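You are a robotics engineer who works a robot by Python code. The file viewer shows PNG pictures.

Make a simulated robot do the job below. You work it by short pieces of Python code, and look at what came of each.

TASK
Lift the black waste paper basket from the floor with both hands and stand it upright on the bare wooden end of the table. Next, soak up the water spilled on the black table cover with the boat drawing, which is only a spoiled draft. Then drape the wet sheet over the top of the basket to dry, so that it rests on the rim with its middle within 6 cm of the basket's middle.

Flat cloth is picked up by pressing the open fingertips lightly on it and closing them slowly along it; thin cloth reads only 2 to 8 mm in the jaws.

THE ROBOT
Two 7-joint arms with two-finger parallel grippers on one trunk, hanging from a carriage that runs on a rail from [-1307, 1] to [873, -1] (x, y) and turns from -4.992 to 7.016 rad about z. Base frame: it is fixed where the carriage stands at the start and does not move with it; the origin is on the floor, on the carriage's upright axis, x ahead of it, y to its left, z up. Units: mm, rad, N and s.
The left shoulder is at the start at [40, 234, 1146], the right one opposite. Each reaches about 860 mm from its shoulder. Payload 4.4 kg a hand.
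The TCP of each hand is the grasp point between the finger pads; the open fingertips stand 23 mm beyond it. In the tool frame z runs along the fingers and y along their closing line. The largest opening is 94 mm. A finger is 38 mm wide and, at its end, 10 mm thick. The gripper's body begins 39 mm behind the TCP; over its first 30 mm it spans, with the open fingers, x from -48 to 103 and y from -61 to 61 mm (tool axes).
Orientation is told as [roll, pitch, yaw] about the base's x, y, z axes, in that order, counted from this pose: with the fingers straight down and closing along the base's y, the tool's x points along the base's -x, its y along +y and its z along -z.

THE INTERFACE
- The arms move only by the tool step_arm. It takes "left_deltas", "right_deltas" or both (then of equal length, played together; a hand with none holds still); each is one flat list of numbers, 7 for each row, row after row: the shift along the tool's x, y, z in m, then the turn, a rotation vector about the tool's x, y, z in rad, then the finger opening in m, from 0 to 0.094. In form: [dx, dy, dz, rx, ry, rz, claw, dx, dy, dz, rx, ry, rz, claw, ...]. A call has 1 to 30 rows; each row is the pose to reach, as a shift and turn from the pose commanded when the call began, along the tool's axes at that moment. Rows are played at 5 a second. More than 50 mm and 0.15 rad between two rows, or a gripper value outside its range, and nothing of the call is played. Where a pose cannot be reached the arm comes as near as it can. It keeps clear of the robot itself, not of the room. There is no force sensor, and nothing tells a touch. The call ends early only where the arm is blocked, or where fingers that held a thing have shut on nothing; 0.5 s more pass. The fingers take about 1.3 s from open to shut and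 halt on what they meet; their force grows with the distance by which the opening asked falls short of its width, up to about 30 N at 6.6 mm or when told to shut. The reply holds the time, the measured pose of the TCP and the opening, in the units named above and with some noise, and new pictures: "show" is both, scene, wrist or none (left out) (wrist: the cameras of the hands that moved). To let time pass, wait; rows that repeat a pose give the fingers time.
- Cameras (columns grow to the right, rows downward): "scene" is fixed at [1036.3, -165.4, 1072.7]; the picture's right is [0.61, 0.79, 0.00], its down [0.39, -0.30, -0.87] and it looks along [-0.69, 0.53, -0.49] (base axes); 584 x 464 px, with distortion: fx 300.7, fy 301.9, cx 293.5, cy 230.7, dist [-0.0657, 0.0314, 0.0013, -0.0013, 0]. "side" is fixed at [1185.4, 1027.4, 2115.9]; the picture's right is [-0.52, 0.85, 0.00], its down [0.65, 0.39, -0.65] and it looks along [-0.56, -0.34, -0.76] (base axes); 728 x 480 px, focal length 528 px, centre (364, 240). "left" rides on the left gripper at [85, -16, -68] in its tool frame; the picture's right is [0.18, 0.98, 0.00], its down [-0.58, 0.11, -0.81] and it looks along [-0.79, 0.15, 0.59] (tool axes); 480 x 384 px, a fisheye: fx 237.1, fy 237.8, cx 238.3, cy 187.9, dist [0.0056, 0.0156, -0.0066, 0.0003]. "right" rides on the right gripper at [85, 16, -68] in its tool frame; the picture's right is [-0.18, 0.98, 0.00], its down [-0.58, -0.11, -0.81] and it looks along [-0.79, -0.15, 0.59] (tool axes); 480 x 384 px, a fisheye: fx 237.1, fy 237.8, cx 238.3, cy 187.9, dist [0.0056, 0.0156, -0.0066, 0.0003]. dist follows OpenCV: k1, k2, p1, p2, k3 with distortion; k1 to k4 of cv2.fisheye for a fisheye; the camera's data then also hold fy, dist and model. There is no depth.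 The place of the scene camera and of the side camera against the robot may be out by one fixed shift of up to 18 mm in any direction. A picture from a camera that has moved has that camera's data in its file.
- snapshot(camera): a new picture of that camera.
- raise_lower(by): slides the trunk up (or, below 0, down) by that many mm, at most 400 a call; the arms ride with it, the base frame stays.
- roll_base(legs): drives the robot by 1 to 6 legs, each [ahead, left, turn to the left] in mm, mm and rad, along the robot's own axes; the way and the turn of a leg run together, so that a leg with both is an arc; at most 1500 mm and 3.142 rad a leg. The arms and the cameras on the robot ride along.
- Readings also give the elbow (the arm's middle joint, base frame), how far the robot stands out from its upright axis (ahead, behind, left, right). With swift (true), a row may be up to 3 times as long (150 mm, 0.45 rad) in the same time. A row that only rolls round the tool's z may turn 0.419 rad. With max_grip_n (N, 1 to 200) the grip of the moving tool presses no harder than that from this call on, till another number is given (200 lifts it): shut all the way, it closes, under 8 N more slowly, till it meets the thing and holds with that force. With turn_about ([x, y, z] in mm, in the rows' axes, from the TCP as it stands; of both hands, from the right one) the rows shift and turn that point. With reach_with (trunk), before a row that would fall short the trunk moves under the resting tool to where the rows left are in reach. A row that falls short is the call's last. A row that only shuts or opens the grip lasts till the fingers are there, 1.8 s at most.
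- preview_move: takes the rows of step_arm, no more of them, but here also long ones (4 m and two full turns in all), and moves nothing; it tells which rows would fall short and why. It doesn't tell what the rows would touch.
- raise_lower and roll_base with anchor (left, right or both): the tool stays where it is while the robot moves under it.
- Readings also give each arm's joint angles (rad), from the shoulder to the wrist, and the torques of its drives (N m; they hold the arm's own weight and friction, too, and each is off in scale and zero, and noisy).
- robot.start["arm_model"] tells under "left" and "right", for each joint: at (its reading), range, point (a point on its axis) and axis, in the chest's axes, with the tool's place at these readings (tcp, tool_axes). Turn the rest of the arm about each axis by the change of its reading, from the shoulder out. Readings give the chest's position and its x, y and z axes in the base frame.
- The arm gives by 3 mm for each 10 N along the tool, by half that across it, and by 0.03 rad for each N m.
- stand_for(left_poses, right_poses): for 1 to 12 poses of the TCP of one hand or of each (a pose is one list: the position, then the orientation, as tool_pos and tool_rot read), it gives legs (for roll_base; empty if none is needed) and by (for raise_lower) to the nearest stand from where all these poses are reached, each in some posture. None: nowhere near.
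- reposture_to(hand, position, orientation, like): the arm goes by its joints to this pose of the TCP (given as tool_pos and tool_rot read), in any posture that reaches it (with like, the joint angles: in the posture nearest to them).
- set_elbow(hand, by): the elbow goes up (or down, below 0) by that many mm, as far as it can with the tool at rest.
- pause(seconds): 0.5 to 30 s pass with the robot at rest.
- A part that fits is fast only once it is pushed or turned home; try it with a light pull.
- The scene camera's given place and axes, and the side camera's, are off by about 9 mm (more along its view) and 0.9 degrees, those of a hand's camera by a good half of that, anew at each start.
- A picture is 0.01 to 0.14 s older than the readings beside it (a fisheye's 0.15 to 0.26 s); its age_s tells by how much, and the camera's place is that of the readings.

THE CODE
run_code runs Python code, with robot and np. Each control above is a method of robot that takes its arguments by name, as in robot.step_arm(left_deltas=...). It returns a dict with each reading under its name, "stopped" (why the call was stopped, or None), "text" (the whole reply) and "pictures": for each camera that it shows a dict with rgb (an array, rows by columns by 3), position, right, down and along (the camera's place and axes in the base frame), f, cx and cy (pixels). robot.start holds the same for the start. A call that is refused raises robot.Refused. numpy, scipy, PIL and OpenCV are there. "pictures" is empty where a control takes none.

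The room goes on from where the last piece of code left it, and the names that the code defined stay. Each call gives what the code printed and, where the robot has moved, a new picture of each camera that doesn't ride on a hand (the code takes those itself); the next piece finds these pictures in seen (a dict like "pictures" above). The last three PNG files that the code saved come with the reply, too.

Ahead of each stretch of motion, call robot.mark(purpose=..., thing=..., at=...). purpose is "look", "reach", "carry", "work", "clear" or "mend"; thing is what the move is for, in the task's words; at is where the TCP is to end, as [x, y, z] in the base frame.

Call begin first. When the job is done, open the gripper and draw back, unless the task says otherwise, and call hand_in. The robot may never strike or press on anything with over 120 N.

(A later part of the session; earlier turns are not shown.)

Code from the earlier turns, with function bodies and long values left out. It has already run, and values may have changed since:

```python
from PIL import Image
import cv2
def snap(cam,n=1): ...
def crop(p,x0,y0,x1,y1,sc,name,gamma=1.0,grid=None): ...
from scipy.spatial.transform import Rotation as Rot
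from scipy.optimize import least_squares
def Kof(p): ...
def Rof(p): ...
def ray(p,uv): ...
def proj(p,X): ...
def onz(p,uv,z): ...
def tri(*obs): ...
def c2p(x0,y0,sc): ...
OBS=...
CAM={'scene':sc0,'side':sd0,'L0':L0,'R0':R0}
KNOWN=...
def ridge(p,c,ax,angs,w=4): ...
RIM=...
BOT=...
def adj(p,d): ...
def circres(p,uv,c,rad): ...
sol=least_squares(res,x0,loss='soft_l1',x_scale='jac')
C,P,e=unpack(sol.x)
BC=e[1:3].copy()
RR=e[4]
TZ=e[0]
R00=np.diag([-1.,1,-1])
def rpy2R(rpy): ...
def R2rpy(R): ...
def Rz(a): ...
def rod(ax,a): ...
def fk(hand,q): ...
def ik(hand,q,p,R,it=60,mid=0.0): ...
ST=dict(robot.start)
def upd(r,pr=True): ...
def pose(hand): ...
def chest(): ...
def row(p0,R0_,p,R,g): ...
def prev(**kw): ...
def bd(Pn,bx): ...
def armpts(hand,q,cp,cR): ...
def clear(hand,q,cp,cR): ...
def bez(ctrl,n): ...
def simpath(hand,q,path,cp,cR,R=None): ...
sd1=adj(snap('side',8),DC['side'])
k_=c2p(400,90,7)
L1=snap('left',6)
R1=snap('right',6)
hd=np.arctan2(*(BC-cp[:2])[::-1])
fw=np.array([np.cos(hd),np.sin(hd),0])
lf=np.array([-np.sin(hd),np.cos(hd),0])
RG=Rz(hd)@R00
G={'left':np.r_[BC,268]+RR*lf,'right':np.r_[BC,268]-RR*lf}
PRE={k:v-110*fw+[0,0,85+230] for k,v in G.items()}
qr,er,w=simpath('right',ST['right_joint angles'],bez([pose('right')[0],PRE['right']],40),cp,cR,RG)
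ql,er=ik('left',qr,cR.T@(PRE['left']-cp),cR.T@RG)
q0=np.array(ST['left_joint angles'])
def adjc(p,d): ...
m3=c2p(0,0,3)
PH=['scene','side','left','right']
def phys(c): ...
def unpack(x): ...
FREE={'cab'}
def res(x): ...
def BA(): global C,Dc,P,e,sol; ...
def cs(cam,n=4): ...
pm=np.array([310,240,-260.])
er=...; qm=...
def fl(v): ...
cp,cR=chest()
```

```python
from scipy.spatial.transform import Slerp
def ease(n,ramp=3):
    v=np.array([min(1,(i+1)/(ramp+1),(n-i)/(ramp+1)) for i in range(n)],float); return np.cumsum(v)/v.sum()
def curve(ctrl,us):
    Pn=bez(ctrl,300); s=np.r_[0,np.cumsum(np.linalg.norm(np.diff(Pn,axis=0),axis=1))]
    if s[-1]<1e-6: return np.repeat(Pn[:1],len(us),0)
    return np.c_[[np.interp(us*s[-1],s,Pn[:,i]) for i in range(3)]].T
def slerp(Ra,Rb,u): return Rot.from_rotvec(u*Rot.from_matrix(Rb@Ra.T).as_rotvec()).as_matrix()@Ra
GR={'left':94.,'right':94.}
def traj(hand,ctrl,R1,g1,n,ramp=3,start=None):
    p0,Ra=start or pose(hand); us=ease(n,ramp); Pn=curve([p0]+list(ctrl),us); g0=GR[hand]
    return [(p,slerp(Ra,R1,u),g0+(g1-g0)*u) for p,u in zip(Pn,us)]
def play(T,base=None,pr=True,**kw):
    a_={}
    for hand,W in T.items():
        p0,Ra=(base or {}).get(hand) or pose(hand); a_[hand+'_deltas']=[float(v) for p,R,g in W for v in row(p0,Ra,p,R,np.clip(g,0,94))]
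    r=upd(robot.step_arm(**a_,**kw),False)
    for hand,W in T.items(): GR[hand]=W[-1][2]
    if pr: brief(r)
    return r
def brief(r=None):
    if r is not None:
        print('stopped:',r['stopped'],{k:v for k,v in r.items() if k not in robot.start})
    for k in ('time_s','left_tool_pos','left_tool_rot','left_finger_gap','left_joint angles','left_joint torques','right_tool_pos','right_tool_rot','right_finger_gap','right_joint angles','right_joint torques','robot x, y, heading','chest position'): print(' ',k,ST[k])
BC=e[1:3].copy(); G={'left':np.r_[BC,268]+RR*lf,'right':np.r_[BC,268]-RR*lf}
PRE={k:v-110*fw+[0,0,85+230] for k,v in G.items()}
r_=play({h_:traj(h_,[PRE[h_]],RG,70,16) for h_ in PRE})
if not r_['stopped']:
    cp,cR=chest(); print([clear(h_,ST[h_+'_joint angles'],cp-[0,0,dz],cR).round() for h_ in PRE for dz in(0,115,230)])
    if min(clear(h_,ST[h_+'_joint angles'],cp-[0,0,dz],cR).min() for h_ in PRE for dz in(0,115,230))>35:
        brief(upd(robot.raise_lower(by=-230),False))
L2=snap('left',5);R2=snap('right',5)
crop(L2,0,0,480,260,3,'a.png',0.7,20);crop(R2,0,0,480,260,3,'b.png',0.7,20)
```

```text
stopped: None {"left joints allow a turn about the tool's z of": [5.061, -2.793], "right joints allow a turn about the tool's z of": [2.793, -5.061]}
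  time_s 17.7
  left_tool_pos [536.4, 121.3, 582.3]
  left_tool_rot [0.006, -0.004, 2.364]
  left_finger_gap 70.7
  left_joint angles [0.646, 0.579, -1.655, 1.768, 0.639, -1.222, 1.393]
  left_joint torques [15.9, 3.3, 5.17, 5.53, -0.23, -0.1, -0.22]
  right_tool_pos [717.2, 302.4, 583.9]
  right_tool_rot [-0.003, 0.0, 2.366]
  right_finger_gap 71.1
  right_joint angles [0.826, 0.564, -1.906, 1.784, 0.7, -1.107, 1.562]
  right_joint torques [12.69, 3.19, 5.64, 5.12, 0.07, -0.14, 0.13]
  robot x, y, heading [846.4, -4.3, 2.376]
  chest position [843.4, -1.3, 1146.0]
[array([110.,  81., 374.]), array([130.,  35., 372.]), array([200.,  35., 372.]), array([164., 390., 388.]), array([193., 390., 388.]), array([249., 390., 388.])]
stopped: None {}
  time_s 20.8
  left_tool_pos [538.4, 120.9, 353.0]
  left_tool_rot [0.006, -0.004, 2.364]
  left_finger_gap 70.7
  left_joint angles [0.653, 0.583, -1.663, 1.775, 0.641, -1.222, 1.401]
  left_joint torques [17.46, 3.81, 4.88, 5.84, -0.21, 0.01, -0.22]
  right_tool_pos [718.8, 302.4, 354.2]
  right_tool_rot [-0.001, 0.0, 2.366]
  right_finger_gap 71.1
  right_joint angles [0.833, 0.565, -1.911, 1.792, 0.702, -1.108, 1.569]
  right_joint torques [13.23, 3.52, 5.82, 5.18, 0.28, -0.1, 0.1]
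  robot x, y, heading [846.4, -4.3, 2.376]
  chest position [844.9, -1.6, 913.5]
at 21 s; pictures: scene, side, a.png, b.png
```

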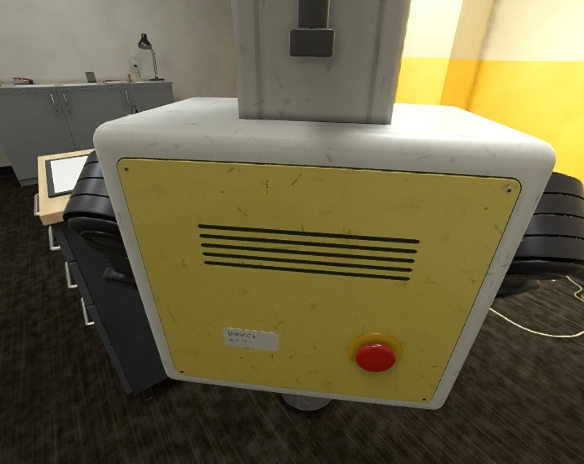

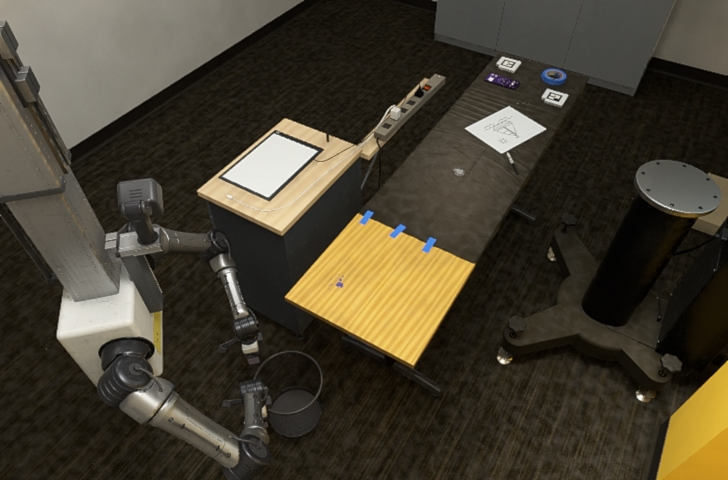

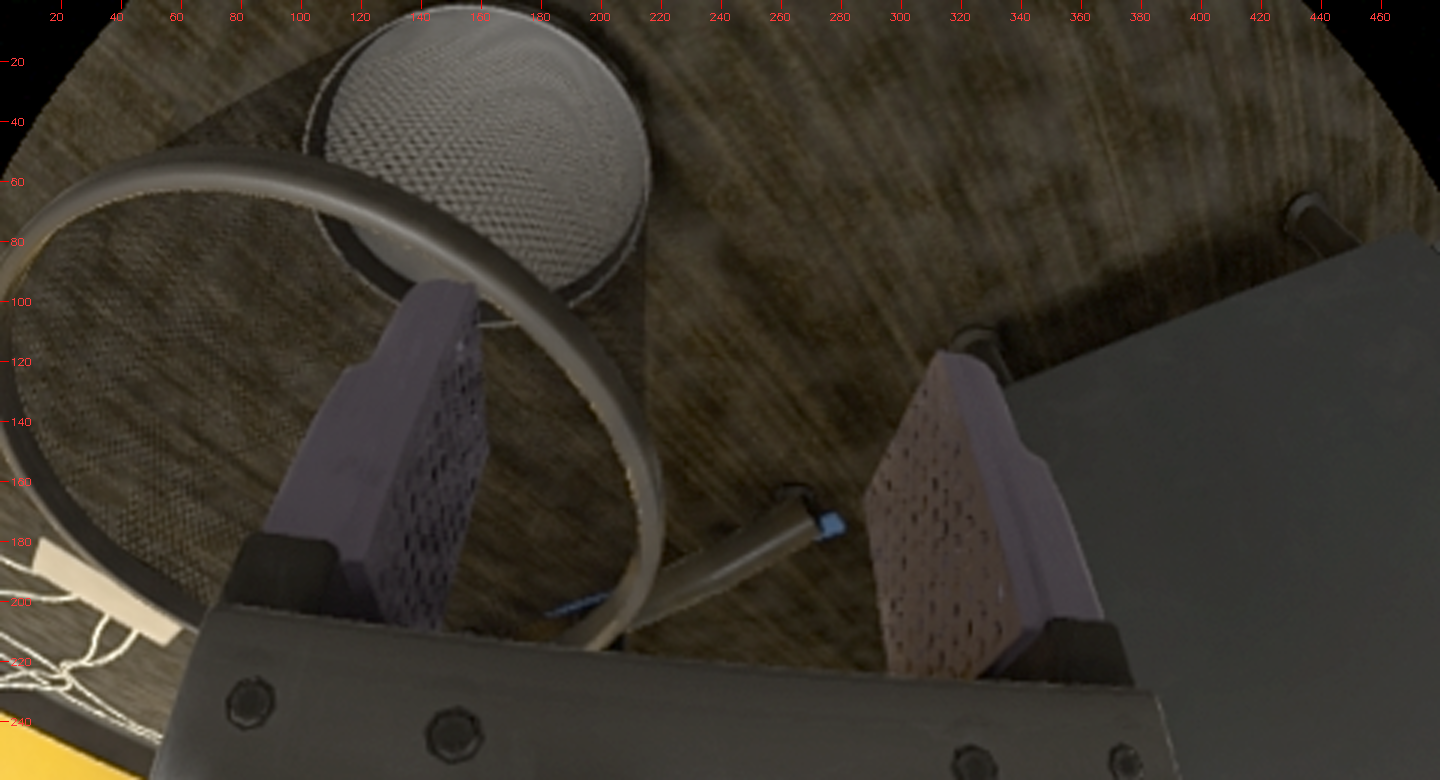

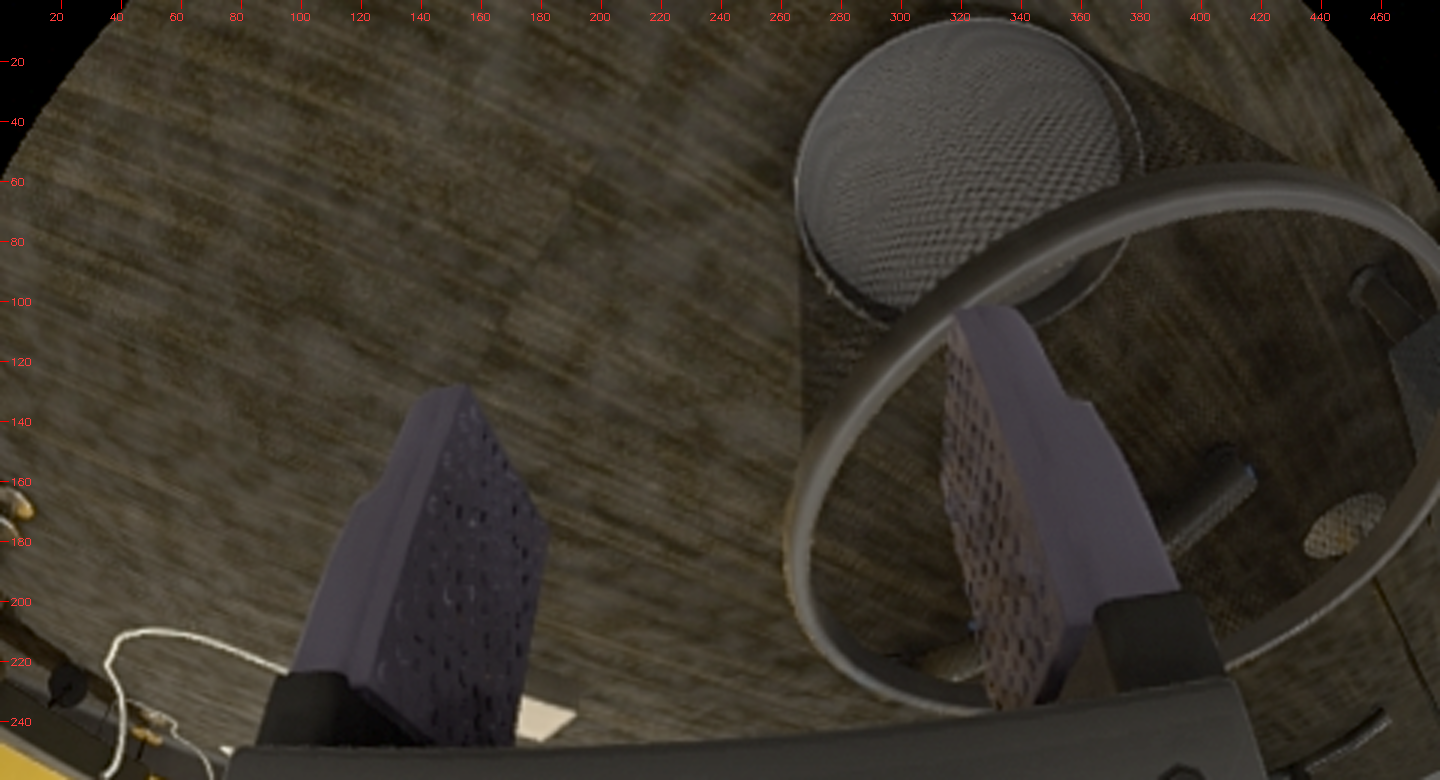

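```python
CAM.update(L2=L2,R2=R2)
RIM['L2']=np.array([m3(*q) for q in [(40,228),(100,188),(200,167),(300,180),(400,218),(500,282),(570,348),(620,420),(650,510),(640,585),(600,635)]])
RIM['R2']=np.array([m3(*q) for q in [(1400,228),(1340,198),(1250,186),(1150,199),(1050,236),(950,300),(870,375),(820,455),(795,550),(815,630),(870,680)]])
# fingertip corners in the tool frame, seen by the hand cameras
FT=[('left',m3(404,280),(19,-47,23)),('left',m3(1001,367),(19,47,23)),('left',m3(918,507),(-19,47,23)),('left',m3(475,285),(19,-35.4,23)),('left',m3(489,445),(-19,-35.4,23)),('left',m3(938,351),(19,35.4,23)),('left',m3(864,499),(-19,35.4,23)),
('right',m3(411,403),(19,-47,23)),('right',m3(495,540),(-19,-47,23)),('right',m3(1030,302),(19,47,23)),('right',m3(1006,478),(-19,47,23)),('right',m3(467,386),(19,-35.5,23)),('right',m3(550,533),(-19,-35.5,23)),('right',m3(952,311),(19,35.5,23)),('right',m3(940,478),(-19,35.5,23))]
TC={}
for h_,p in(('left',L2),('right',R2)):
    t,R=pose(h_); q=dict(p); q['position']=R.T@(p['position']-t); q['right'],q['down'],q['along']=(R.T@Rof(p)).T; TC[h_]=q; print(h_,q['position'])
for h_,uv,X_ in FT: print(h_,X_,(proj(TC[h_],X_)[0]-uv).round(1),(proj(adjc(TC[h_],Dc[h_]),X_)[0]-uv).round(1))
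_res=res
def res(x):
    Dc,C,P,e=unpack(x); T_={h_:adjc(TC[h_],Dc[h_]) for h_ in TC}
    return np.r_[_res(x),np.concatenate([(proj(T_[h_],X_)[0]-uv)/2 for h_,uv,X_ in FT])]
BA()
for h_,uv,X_ in FT: print(h_,X_,(proj(adjc(TC[h_],Dc[h_]),X_)[0]-uv).round(1))
for c in ('L2','R2','R0','L1'): print(c,circres(C[c],RIM[c],e[1:4],e[4]).round(1))
for k,o in OBS.items(): print(k,{c:(proj(C[c],P[k])[0]-uv).round(1).tolist() for c,uv in o.items()})
```

```text
left [ 84.499 -15.271 -67.031]
right [ 84.968  17.453 -69.017]
left (19, -47, 23) [11.8 13.5] [-2.9  2.3]
left (19, 47, 23) [ 0.5 12.9] [-6.6  1.8]
left (-19, 47, 23) [ 0.6 10.8] [-6.3  3.1]
left (19, -35.4, 23) [12.  13.8] [-2.7  2.2]
left (-19, -35.4, 23) [ 8.8 14.9] [-3.2  6.1]
left (19, 35.4, 23) [ 1.9 13.9] [-6.5  2.4]
left (-19, 35.4, 23) [ 1.6 11.2] [-6.2  3.2]
right (19, -47, 23) [ 5.1 -1.1] [-4.5 -5.2]
right (-19, -47, 23) [ 4.4 -2.7] [-0.4 -0.3]
right (19, 47, 23) [-17.    4.4] [ 2.6 -2.9]
right (-19, 47, 23) [-14.   -0.3] [1.1 1. ]
right (19, -35.5, 23) [5.3 0.3] [-1.9 -4.6]
right (-19, -35.5, 23) [ 2.6 -2.6] [-0.2 -0.4]
right (19, 35.5, 23) [-14.4   3.4] [ 2.  -4.3]
right (-19, 35.5, 23) [-11.    1.7] [1.9 3. ]
50.14973039876517 287 4.141361423675103
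scene [ -2.869  13.353 -17.485] [-0.916  0.062 -1.006]
side [-13.233  -1.782  -2.508] [ 0.965  0.003 -0.309]
left [2.916 4.137 6.127] [-0.51  -0.026  0.076]
right [-1.311 -2.191 14.495] [ 0.239 -0.364 -0.279]
{'A': [480.4, 281.5, 735.6], 'B': [478.5, 748.6, 735.0], 'C': [35.3, 279.4, 735.8], 'D': [29.4, 747.6, 735.0], 'stain': [348.3, 404.8, 736.9], 't2': [37.5, 449.9, 735.4], 't3': [37.0, 574.9, 735.5], 'cab': [281.4, 121.7, 775.6], 'p1': [-646.4, 397.9, 735.2], 'p2': [-570.1, 601.4, 734.7], 'p3': [-829.0, 704.8, 735.9], 'p4': [-911.5, 501.5, 735.9], 'mk': [-475.6, 705.3, 739.9]}
[735.551 547.7   288.269 279.965 127.095 107.478] [1.128 0.561 0.544 0.823 0.306 1.121]
left (19, -47, 23) [ 1.7 -0.6]
left (19, 47, 23) [-0.6 -0.3]
left (-19, 47, 23) [-1.1  1.4]
left (19, -35.4, 23) [ 2.5 -0.7]
left (-19, -35.4, 23) [1.  4.5]
left (19, 35.4, 23) [-0.3  0.1]
left (-19, 35.4, 23) [-1.   1.4]
right (19, -47, 23) [-2.6 -3. ]
right (-19, -47, 23) [0.9 0.6]
right (19, 47, 23) [-0.1 -0.3]
right (-19, 47, 23) [-0.9  2. ]
right (19, -35.5, 23) [-0.4 -2.2]
right (-19, -35.5, 23) [0.7 0.5]
right (19, 35.5, 23) [-0.3 -1.5]
right (-19, 35.5, 23) [0.2 4.1]
L2 [ 1.1  0.6 -0.3 -0.4 -0.2  0.  -0.   0.2  0.  -0.4 -0.2]
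R2 [ 0.2  0.4  0.5 -0.2 -0.6 -0.3 -0.4  0.9  1.3 -0.2 -1.3]
R0 [ 0.  -0.1 -0.2 -0.3 -0.3 -0.3 -0.3 -0.3 -0.2 -0.4 -0.3 -0.1  0.1 -0.1  0. ]
L1 [ 0.4  0.4  0.2  0.2  0.   0.1  0.   0.  -0.1  0.1  0.  -0.1 -0. ]
A {'scene': [-0.4, 0.1], 'side': [-0.0, -0.2], 'L0': [0.6, -0.0], 'R0': [-0.3, 0.6], 'R1': [0.4, 1.6], 'L1': [-0.4, -0.4]}
B {'scene': [0.3, -0.4], 'side': [-0.2, 0.0], 'L0': [-0.0, -0.9], 'L1': [-0.7, 0.3]}
C {'scene': [-0.3, 0.2], 'side': [0.1, 0.0], 'L1': [-0.1, 0.0]}
D {'scene': [-0.6, -0.2], 'side': [-0.0, -0.1], 'R1': [-0.7, 0.0]}
stain {'scene': [0.4, 0.3], 'side': [-0.4, 0.3], 'L0': [0.2, 0.2], 'R1': [0.5, -0.0], 'L1': [0.7, 0.2]}
t2 {'scene': [0.0, -0.1], 'side': [-0.0, 0.2], 'R1': [0.2, 0.0]}
t3 {'scene': [0.1, -0.0], 'side': [-0.0, 0.2], 'R1': [0.2, 0.1]}
cab {'scene': [-0.0, 0.1], 'side': [-0.6, -1.0], 'R1': [-0.3, 0.3], 'L1': [0.0, -0.2]}
p1 {'scene': [0.1, -0.2], 'side': [-0.1, -0.0]}
p2 {'scene': [0.4, -0.3], 'side': [-0.2, -0.3]}
p3 {'scene': [-0.1, 0.2], 'side': [0.1, 0.1]}
p4 {'scene': [-0.1, 0.2], 'side': [0.1, 0.1]}
mk {'scene': [-0.1, 0.2], 'side': [0.1, 0.0]}
at 21 s; pictures: none, as the robot has not moved
```

```python
BC=e[1:3].copy(); RZ=e[3]; RR=e[4]; TZ=e[0]
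G={'left':np.r_[BC,272]+(RR-0.7)*lf,'right':np.r_[BC,272]-(RR-0.7)*lf}
robot.mark(purpose='reach',thing='black waste paper basket',at=fl(G['left']))
T={h_:traj(h_,[G[h_]+[0,0,70]-15*fw,G[h_]+[0,0,55],G[h_]],RG,48,10) for h_ in G}
for h_ in G: print(simpath(h_,ST[h_+'_joint angles'],[w[0] for w in T[h_]],*chest(),RG))
r_=play(T)
L3=cs('left',3);R3=cs('right',3)
def ring(p,c,rad,name,sc=2,gamma=.7,extra=None):
    a_=cv2.resize((255*(p['rgb']/255.)**gamma).astype(np.uint8),None,fx=sc,fy=sc,interpolation=cv2.INTER_CUBIC)
    t=np.linspace(0,2*np.pi,90); Pn=np.c_[c[0]+rad*np.cos(t),c[1]+rad*np.sin(t),np.full(90,c[2])]
    for u in proj(p,Pn): cv2.circle(a_,(int((u[0]+.5)*sc),int((u[1]+.5)*sc)),2,(255,0,0),-1)
    Image.fromarray(a_).save(name)
ring(L3,e[1:4],RR,'a.png');ring(R3,e[1:4],RR,'b.png')
```

```text
(array([ 0.692,  0.36 , -1.621,  1.166,  0.855, -0.974,  1.046]), np.float64(0.1), array([176.,  32., 265.]))
(array([ 0.818,  0.352, -1.871,  1.18 ,  0.975, -0.861,  1.181]), np.float64(0.1), array([220., 364., 282.]))
stopped: None {"left joints allow a turn about the tool's z of": [4.363, -2.793], "right joints allow a turn about the tool's z of": [2.793, -4.363]}
  time_s 23.4
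  left_tool_pos [460.3, 197.8, 272.3]
  left_tool_rot [0.0, 0.006, 2.366]
  left_finger_gap 47.2
  left_joint angles [0.681, 0.356, -1.609, 1.154, 0.853, -0.974, 1.035]
  left_joint torques [21.69, 1.3, 4.99, 3.16, -0.18, -0.03, -0.29]
  right_tool_pos [634.3, 379.6, 271.3]
  right_tool_rot [0.004, 0.001, 2.366]
  right_finger_gap 49.1
  right_joint angles [0.801, 0.347, -1.847, 1.162, 0.97, -0.864, 1.155]
  right_joint torques [15.95, 1.72, 5.59, 3.21, 0.09, -0.13, 0.1]
  robot x, y, heading [846.4, -4.3, 2.376]
  chest position [844.5, -0.6, 916.2]
at 23 s; pictures: scene, side, a.png, b.png
```

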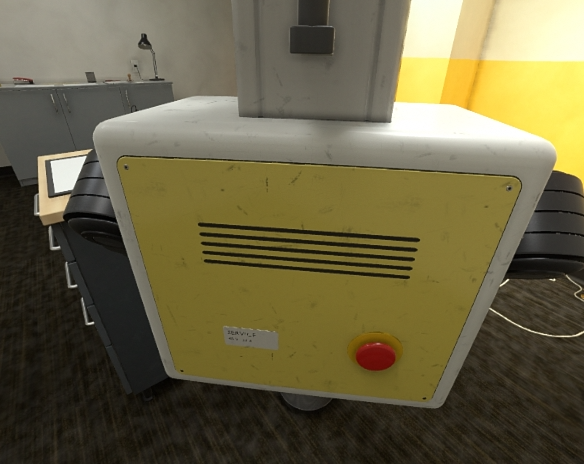

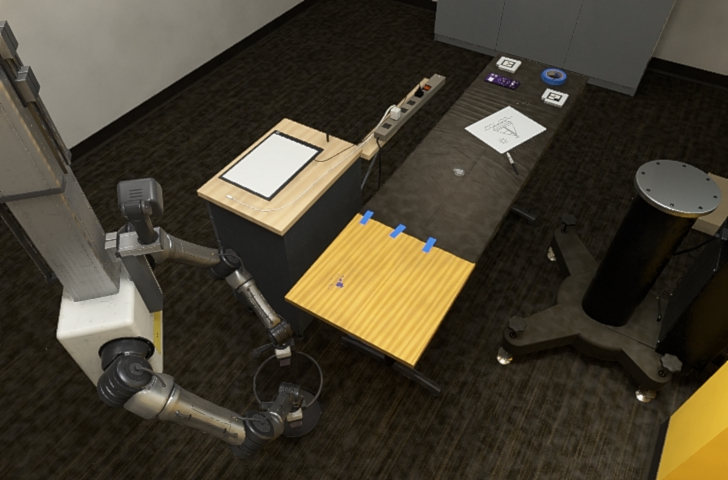

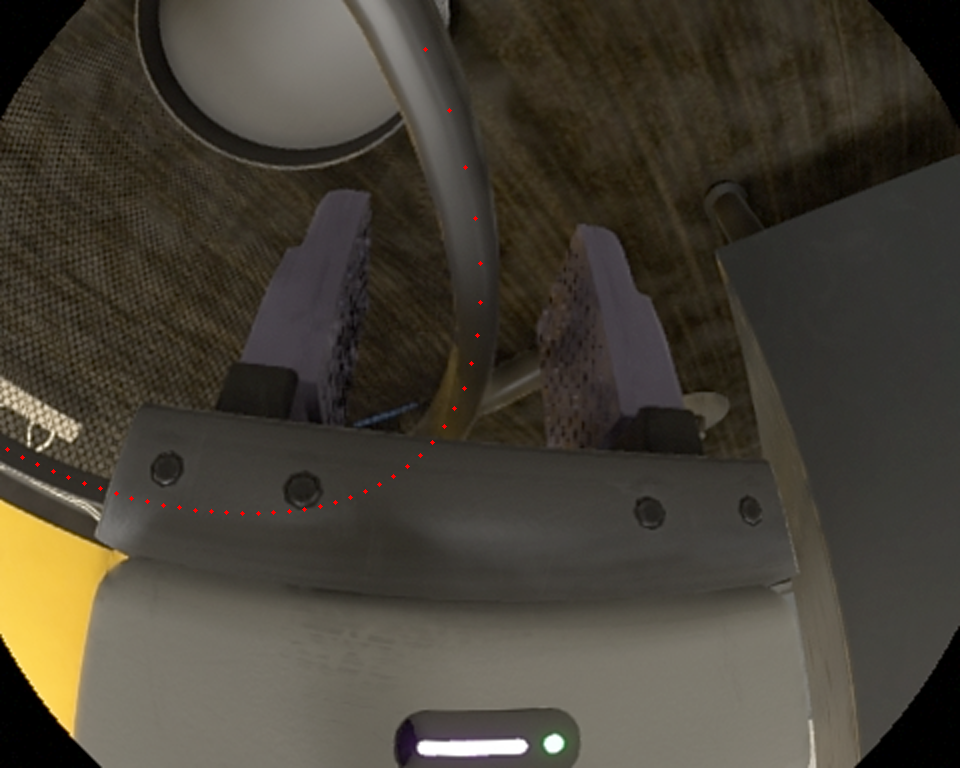

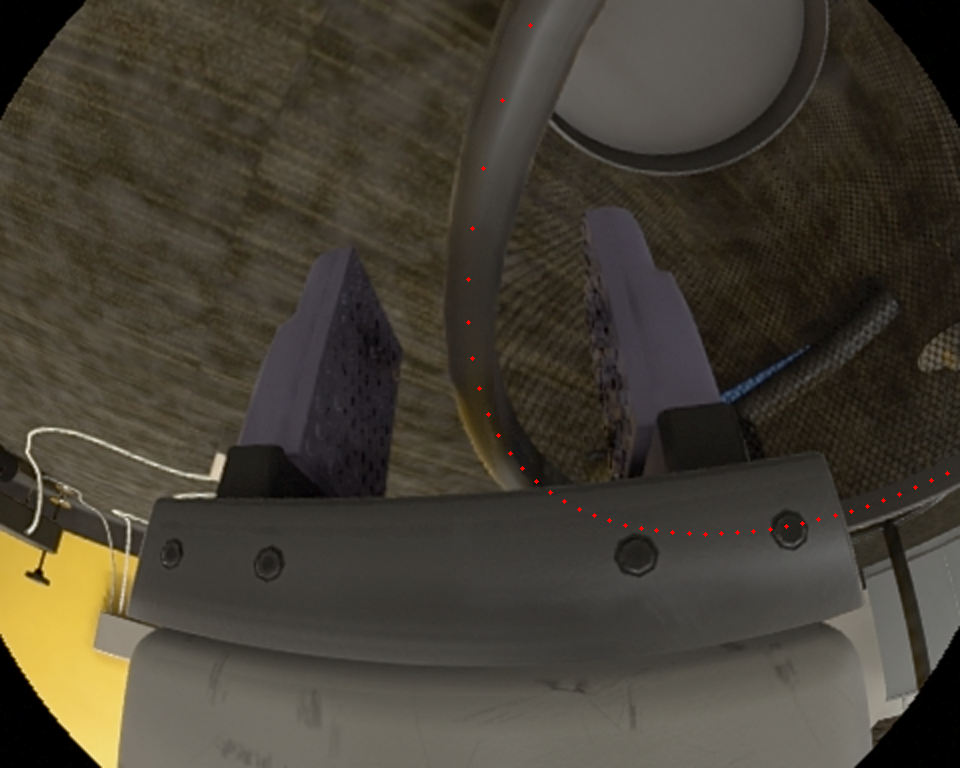

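```python
r_=upd(robot.step_arm(left_deltas=[0,0,0,0,0,0,0.0],right_deltas=[0,0,0,0,0,0,0.0]),False); GR.update(left=0,right=0); brief(r_)
cp,cR=chest()
def rel(h_,offs,n,g=None,ramp=3):
    p0,Ra=pose(h_); return traj(h_,[p0+o for o in np.array(offs,float)],Ra,GR[h_] if g is None else g,n,ramp)
for lift in (120,200):
  T={h_:rel(h_,[[10,0,45],[120,0,70],[120,0,lift]],12) for h_ in G}
  for h_ in G:
    q,er,w=simpath(h_,ST[h_+'_joint angles'],[w[0] for w in T[h_]],cp,cR,RG); print(h_,q,er,w,np.min([clear(h_,q,cp+[0,0,dz],cR) for dz in range(0,401,40)],0).round())
    p=T[h_][-1][0]+[0,0,400]
    q,er,w=simpath(h_,q,bez([p,[p[0],p[1],1050]],20),cp+[0,0,400],cR,RG); print('  up',q,er,w)
    p=np.array([p[0]-390,p[1],1050])
    q,er,w=simpath(h_,q,bez([p,p+[-25,200,0],p+[-25,200,-43]],20),cp+[-390,0,400],cR,RG); print('  place',q,er,w)
```

```text
stopped: None {"left joints allow a turn about the tool's z of": [4.363, -2.793], "right joints allow a turn about the tool's z of": [2.793, -4.363]}
  time_s 24.8
  left_tool_pos [461.7, 199.5, 271.6]
  left_tool_rot [-0.038, 0.005, 2.356]
  left_finger_gap 6.9
  left_joint angles [0.677, 0.367, -1.6, 1.164, 0.873, -0.944, 1.009]
  left_joint torques [21.92, 5.66, 4.95, 0.27, -0.74, -1.18, -0.29]
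  right_tool_pos [632.5, 375.8, 271.3]
  right_tool_rot [0.036, 0.001, 2.356]
  right_finger_gap 7.6
  right_joint angles [0.812, 0.354, -1.861, 1.175, 0.99, -0.826, 1.166]
  right_joint torques [15.4, 4.98, 4.41, 1.59, -0.28, -1.61, -0.03]
  robot x, y, heading [846.4, -4.3, 2.376]
  chest position [844.6, -1.3, 915.0]
left [ 0.714  0.39  -1.622  1.733  0.711 -1.366  1.448] 0.0 [143.  55. 266.] [ 74.  55. 340.]
  up [ 1.01   0.407 -1.351  2.24   1.144 -1.861  1.701] 0.0 [122. 230. 370.]
  place [ 1.108  0.044 -1.374  1.436  1.087 -1.665  1.312] 0.1 [249. 254. 276.]
right [ 0.931  0.767 -1.915  1.887  0.787 -1.054  1.435] 0.1 [241. 361. 281.] [197. 456. 392.]
  up [ 1.357  0.97  -1.719  2.426  1.245 -1.453  1.496] 0.0 [219. 460. 410.]
  place [ 1.357  1.038 -1.708  1.827  1.378 -1.29   0.835] 0.1 [249. 326. 274.]
left [ 0.798  0.428 -1.571  1.943  0.799 -1.532  1.52 ] 0.1 [ 93.  32. 267.] [ 74.  32. 340.]
  up [ 1.013  0.408 -1.355  2.24   1.146 -1.858  1.703] 0.0 [163. 245. 403.]
  place [ 1.11   0.045 -1.377  1.436  1.09  -1.663  1.313] 0.1 [249. 254. 276.]
right [ 1.05   0.853 -1.884  2.103  0.87  -1.19   1.459] 0.1 [226. 361. 282.] [198. 456. 392.]
  up [ 1.359  0.969 -1.721  2.426  1.245 -1.452  1.496] 0.0 [253. 476. 441.]
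  place [ 1.359  1.038 -1.71   1.827  1.379 -1.289  0.835] 0.1 [249. 326. 274.]
at 25 s; pictures: scene, side
```

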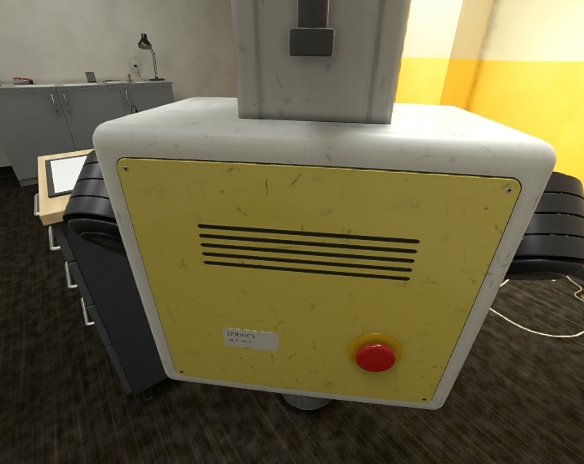

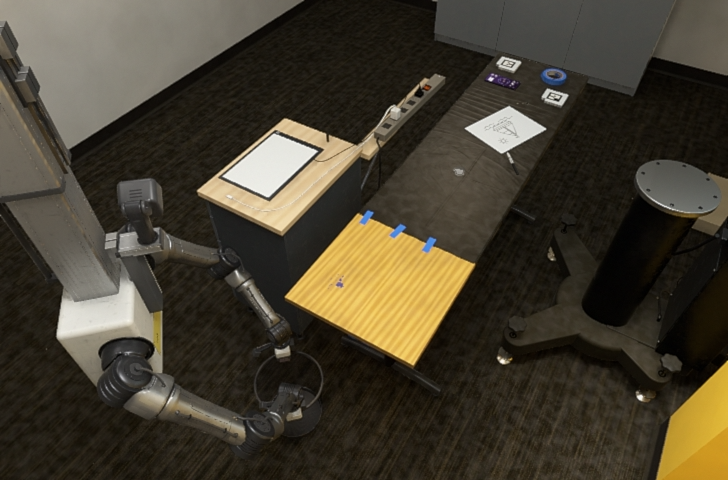

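```python
def both_rel(offs,n,g=None,ramp=3,R=None,hands=('left','right'),**kw):
    base={h_:(pose(h_)[0],RG if R is None else R[h_]) for h_ in hands}
    T={h_:traj(h_,[base[h_][0]+o for o in np.array(offs,float)],base[h_][1],GR[h_] if g is None else g,n,ramp,start=base[h_]) for h_ in hands}
    return play(T,base,**kw)
BT=np.array([250,490.])
robot.mark(purpose='carry',thing='black waste paper basket',at=fl(np.r_[BT,TZ+272]+RR*lf))
r_=both_rel([[10,0,45],[125,0,70],[125,0,125]],10)
L3=cs('left',2);R3=cs('right',2)
mid=(pose('left')[0]+pose('right')[0])/2+[0,0,8]
ring(L3,mid,RR,'a.png');ring(R3,mid,RR,'b.png')
```

```text
stopped: None {"left joints allow a turn about the tool's z of": [5.061, -2.618], "right joints allow a turn about the tool's z of": [3.142, -4.887]}
  time_s 27.1
  left_tool_pos [586.3, 199.3, 394.9]
  left_tool_rot [-0.042, 0.007, 2.353]
  left_finger_gap 6.9
  left_joint angles [0.71, 0.405, -1.616, 1.758, 0.719, -1.339, 1.442]
  left_joint torques [20.38, 5.24, 5.45, 2.22, -0.44, -1.88, -0.25]
  right_tool_pos [757.7, 376.6, 397.2]
  right_tool_rot [0.046, 0.002, 2.356]
  right_finger_gap 6.6
  right_joint angles [0.922, 0.806, -1.899, 1.915, 0.789, -1.016, 1.419]
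  right_joint torques [12.32, 10.16, 4.41, 2.51, -0.13, -2.23, -0.09]
  robot x, y, heading [846.4, -4.3, 2.376]
  chest position [844.7, -1.2, 915.5]
at 27 s; pictures: scene, side, a.png, b.png
```

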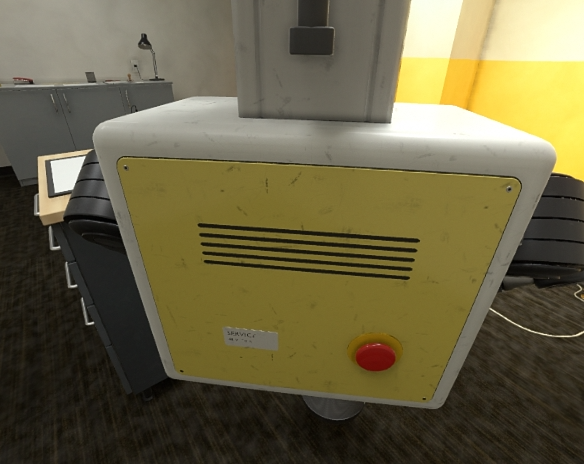

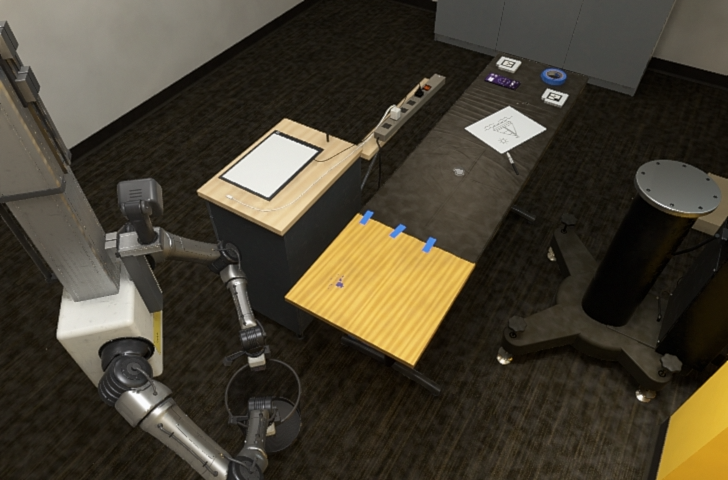

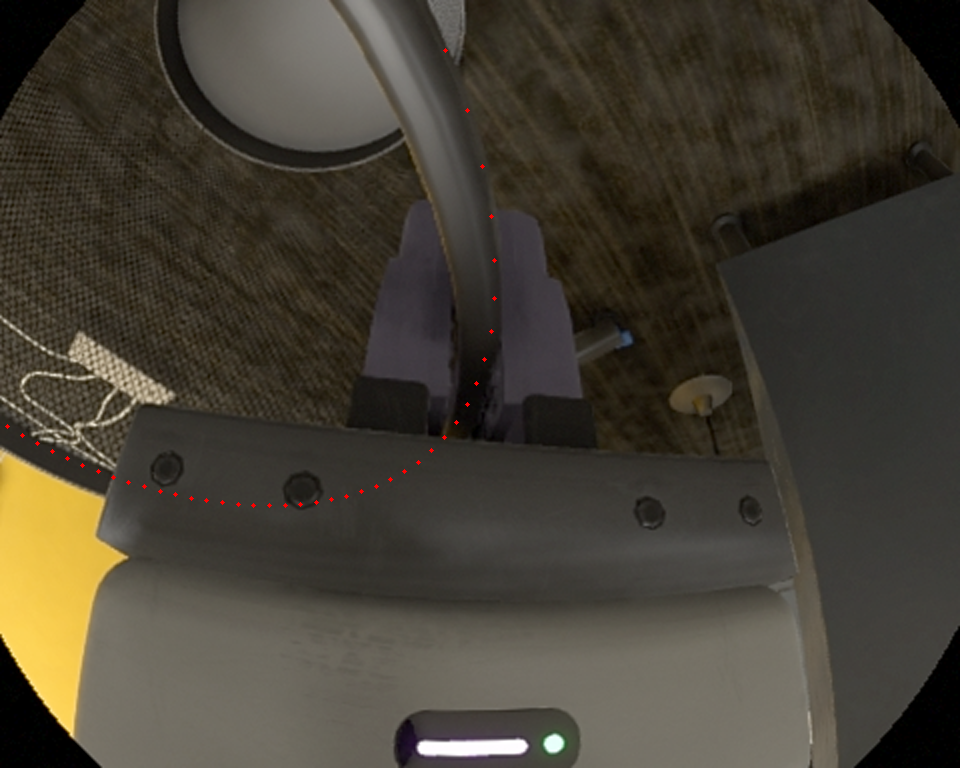

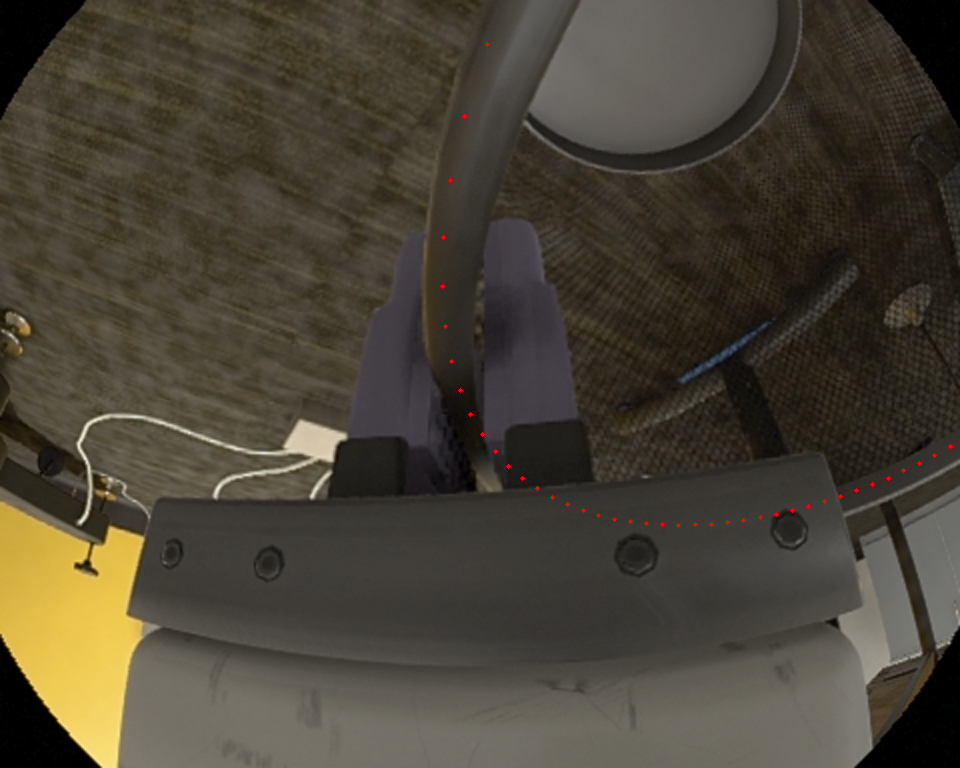

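```python
r_=upd(robot.raise_lower(by=400),False); print(r_['stopped'],ST['left_tool_pos'],ST['right_tool_pos'],ST['left_finger_gap'],ST['right_finger_gap'])
if not r_['stopped']:
    r_=both_rel([[0,0,260]],9,ramp=2)
L3=cs('left',2);R3=cs('right',2)
mid=(pose('left')[0]+pose('right')[0])/2+[0,0,8]
ring(L3,mid-[0,0,278],107,'a.png');ring(cs('side',3),mid-[0,0,278],107,'b.png')
```

```text
None [586.8, 198.7, 796.5] [757.3, 375.2, 797.4] 6.8 7.2
stopped: None {"left joints allow a turn about the tool's z of": [4.887, -1.222], "right joints allow a turn about the tool's z of": [1.571, -4.538]}
  time_s 34.9
  left_tool_pos [584.6, 198.5, 1055.8]
  left_tool_rot [-0.048, 0.006, 2.353]
  left_finger_gap 6.8
  left_joint angles [1.124, 0.438, -1.456, 2.265, 1.203, -1.714, 1.745]
  left_joint torques [23.42, 8.79, 6.08, 1.32, 0.0, -3.05, -0.19]
  right_tool_pos [758.2, 373.9, 1057.1]
  right_tool_rot [0.043, -0.002, 2.352]
  right_finger_gap 6.6
  right_joint angles [1.358, 1.012, -1.702, 2.454, 1.258, -1.419, 1.487]
  right_joint torques [12.33, 7.56, 5.37, 1.37, 0.01, -3.64, -0.19]
  robot x, y, heading [846.4, -4.3, 2.376]
  chest position [843.8, -0.6, 1315.8]
at 35 s; pictures: scene, side, a.png, b.png
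```

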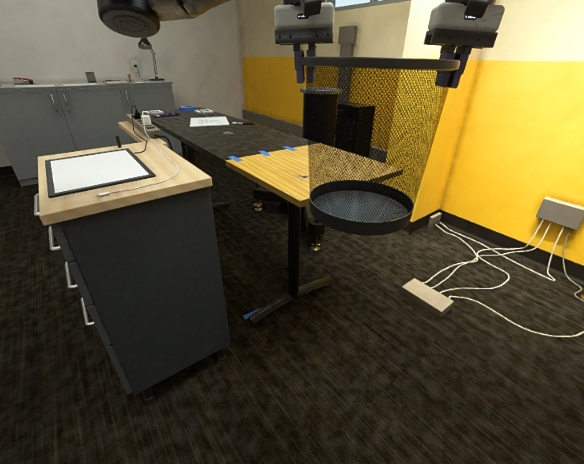

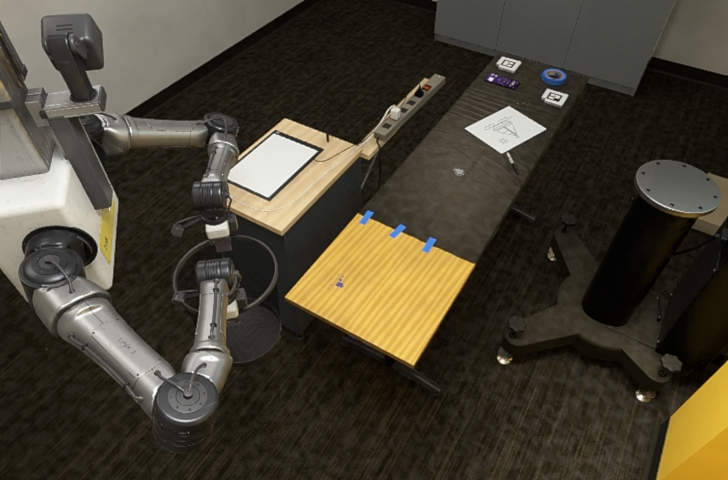

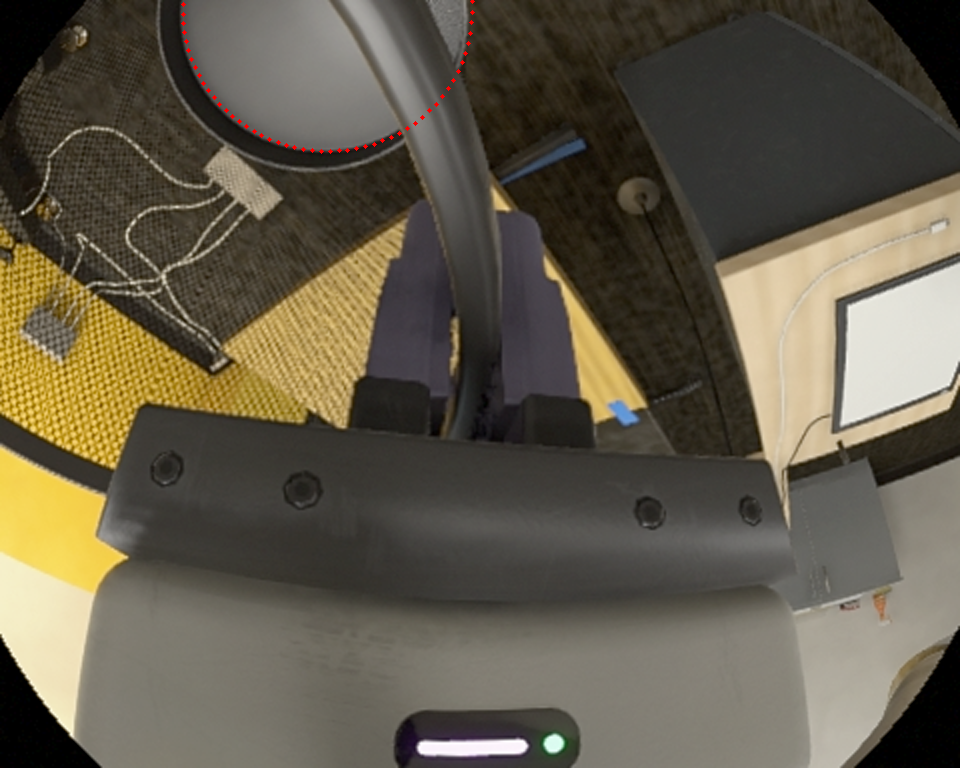

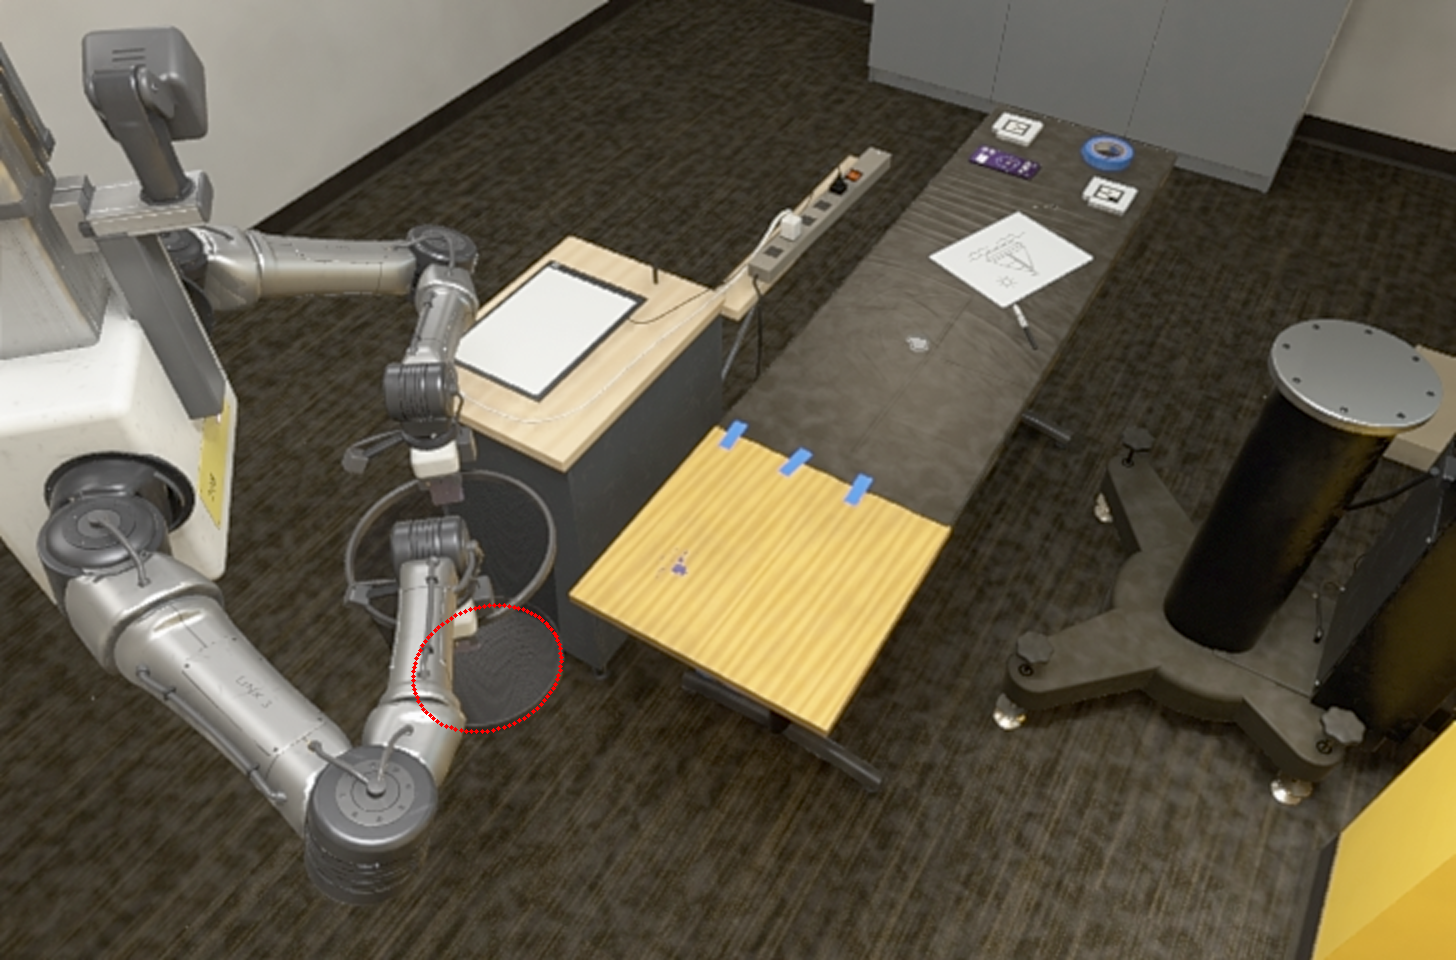

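```python
def slide(dx):
    h_=ST['robot x, y, heading'][2]; return [float(dx*np.cos(h_)),float(-dx*np.sin(h_)),0.]
r_=upd(robot.roll_base(legs=[slide(-385)]),False); brief(r_)
mid=(pose('left')[0]+pose('right')[0])/2; d=np.r_[BT,TZ+271.5]-mid; print(d)
print(prev(**{h_:[(pose(h_)[0]+[d[0],d[1],0],pose(h_)[1]),(pose(h_)[0]+d,pose(h_)[1])] for h_ in G}))
```

```text
stopped: None {}
  time_s 37.7
  left_tool_pos [204.3, 198.9, 1057.0]
  left_tool_rot [-0.05, 0.005, 2.349]
  left_finger_gap 6.8
  left_joint angles [1.124, 0.438, -1.454, 2.265, 1.201, -1.712, 1.747]
  left_joint torques [23.68, 7.96, 6.02, 0.83, 0.03, -3.17, -0.11]
  right_tool_pos [377.0, 375.4, 1057.3]
  right_tool_rot [0.044, -0.001, 2.351]
  right_finger_gap 6.6
  right_joint angles [1.358, 1.012, -1.702, 2.456, 1.26, -1.421, 1.487]
  right_joint torques [12.97, 7.52, 5.39, 1.46, 0.11, -3.7, -0.17]
  robot x, y, heading [460.4, 1.1, 2.369]
  chest position [461.6, -1.7, 1315.6]
[-40.65  202.85  -50.099]
every row is in reach
at 38 s; pictures: scene, side
```

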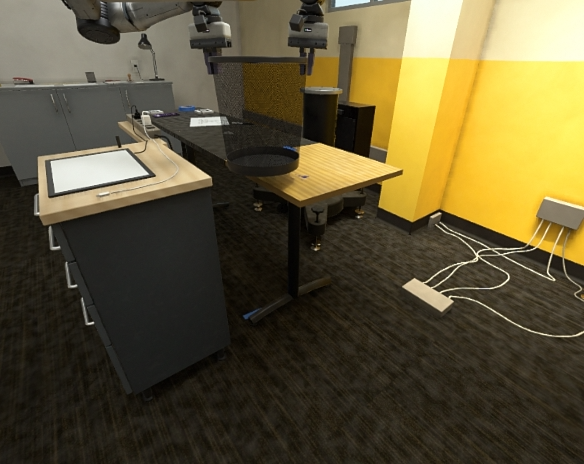

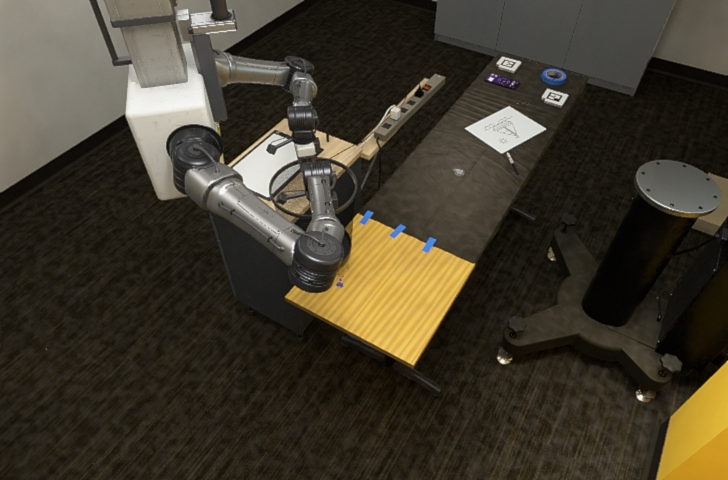

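```python
RG=Rz(2.359)@R00
r_=both_rel([[d[0]*.8,d[1]*.8,0],[d[0],d[1],-15],[d[0],d[1],d[2]-0.5]],13,ramp=6)
mid=(pose('left')[0]+pose('right')[0])/2+[0,0,8]
p=cs('scene',4); ring(p,np.r_[mid[:2],TZ],107,'a.png',sc=4)
Image.open('a.png').crop((800,100,1700,900)).save('a.png')
```

```text
stopped: None {"left joints allow a turn about the tool's z of": [4.363, -2.094], "right joints allow a turn about the tool's z of": [2.094, -3.84]}
  time_s 40.7
  left_tool_pos [163.7, 403.7, 1013.8]
  left_tool_rot [-0.055, 0.006, 2.351]
  left_finger_gap 6.3
  left_joint angles [1.183, 0.084, -1.449, 1.442, 1.197, -1.55, 1.307]
  left_joint torques [25.11, -7.54, 8.38, 3.64, -0.17, 1.12, -0.23]
  right_tool_pos [336.5, 580.6, 1011.8]
  right_tool_rot [0.069, 0.001, 2.35]
  right_finger_gap 6.7
  right_joint angles [1.34, 1.038, -1.672, 1.796, 1.436, -1.257, 0.794]
  right_joint torques [9.49, -0.75, 4.12, 1.44, -0.12, 0.37, 0.08]
  robot x, y, heading [460.0, 1.1, 2.369]
  chest position [459.3, 0.3, 1315.4]
at 41 s; pictures: scene, side, a.png
```

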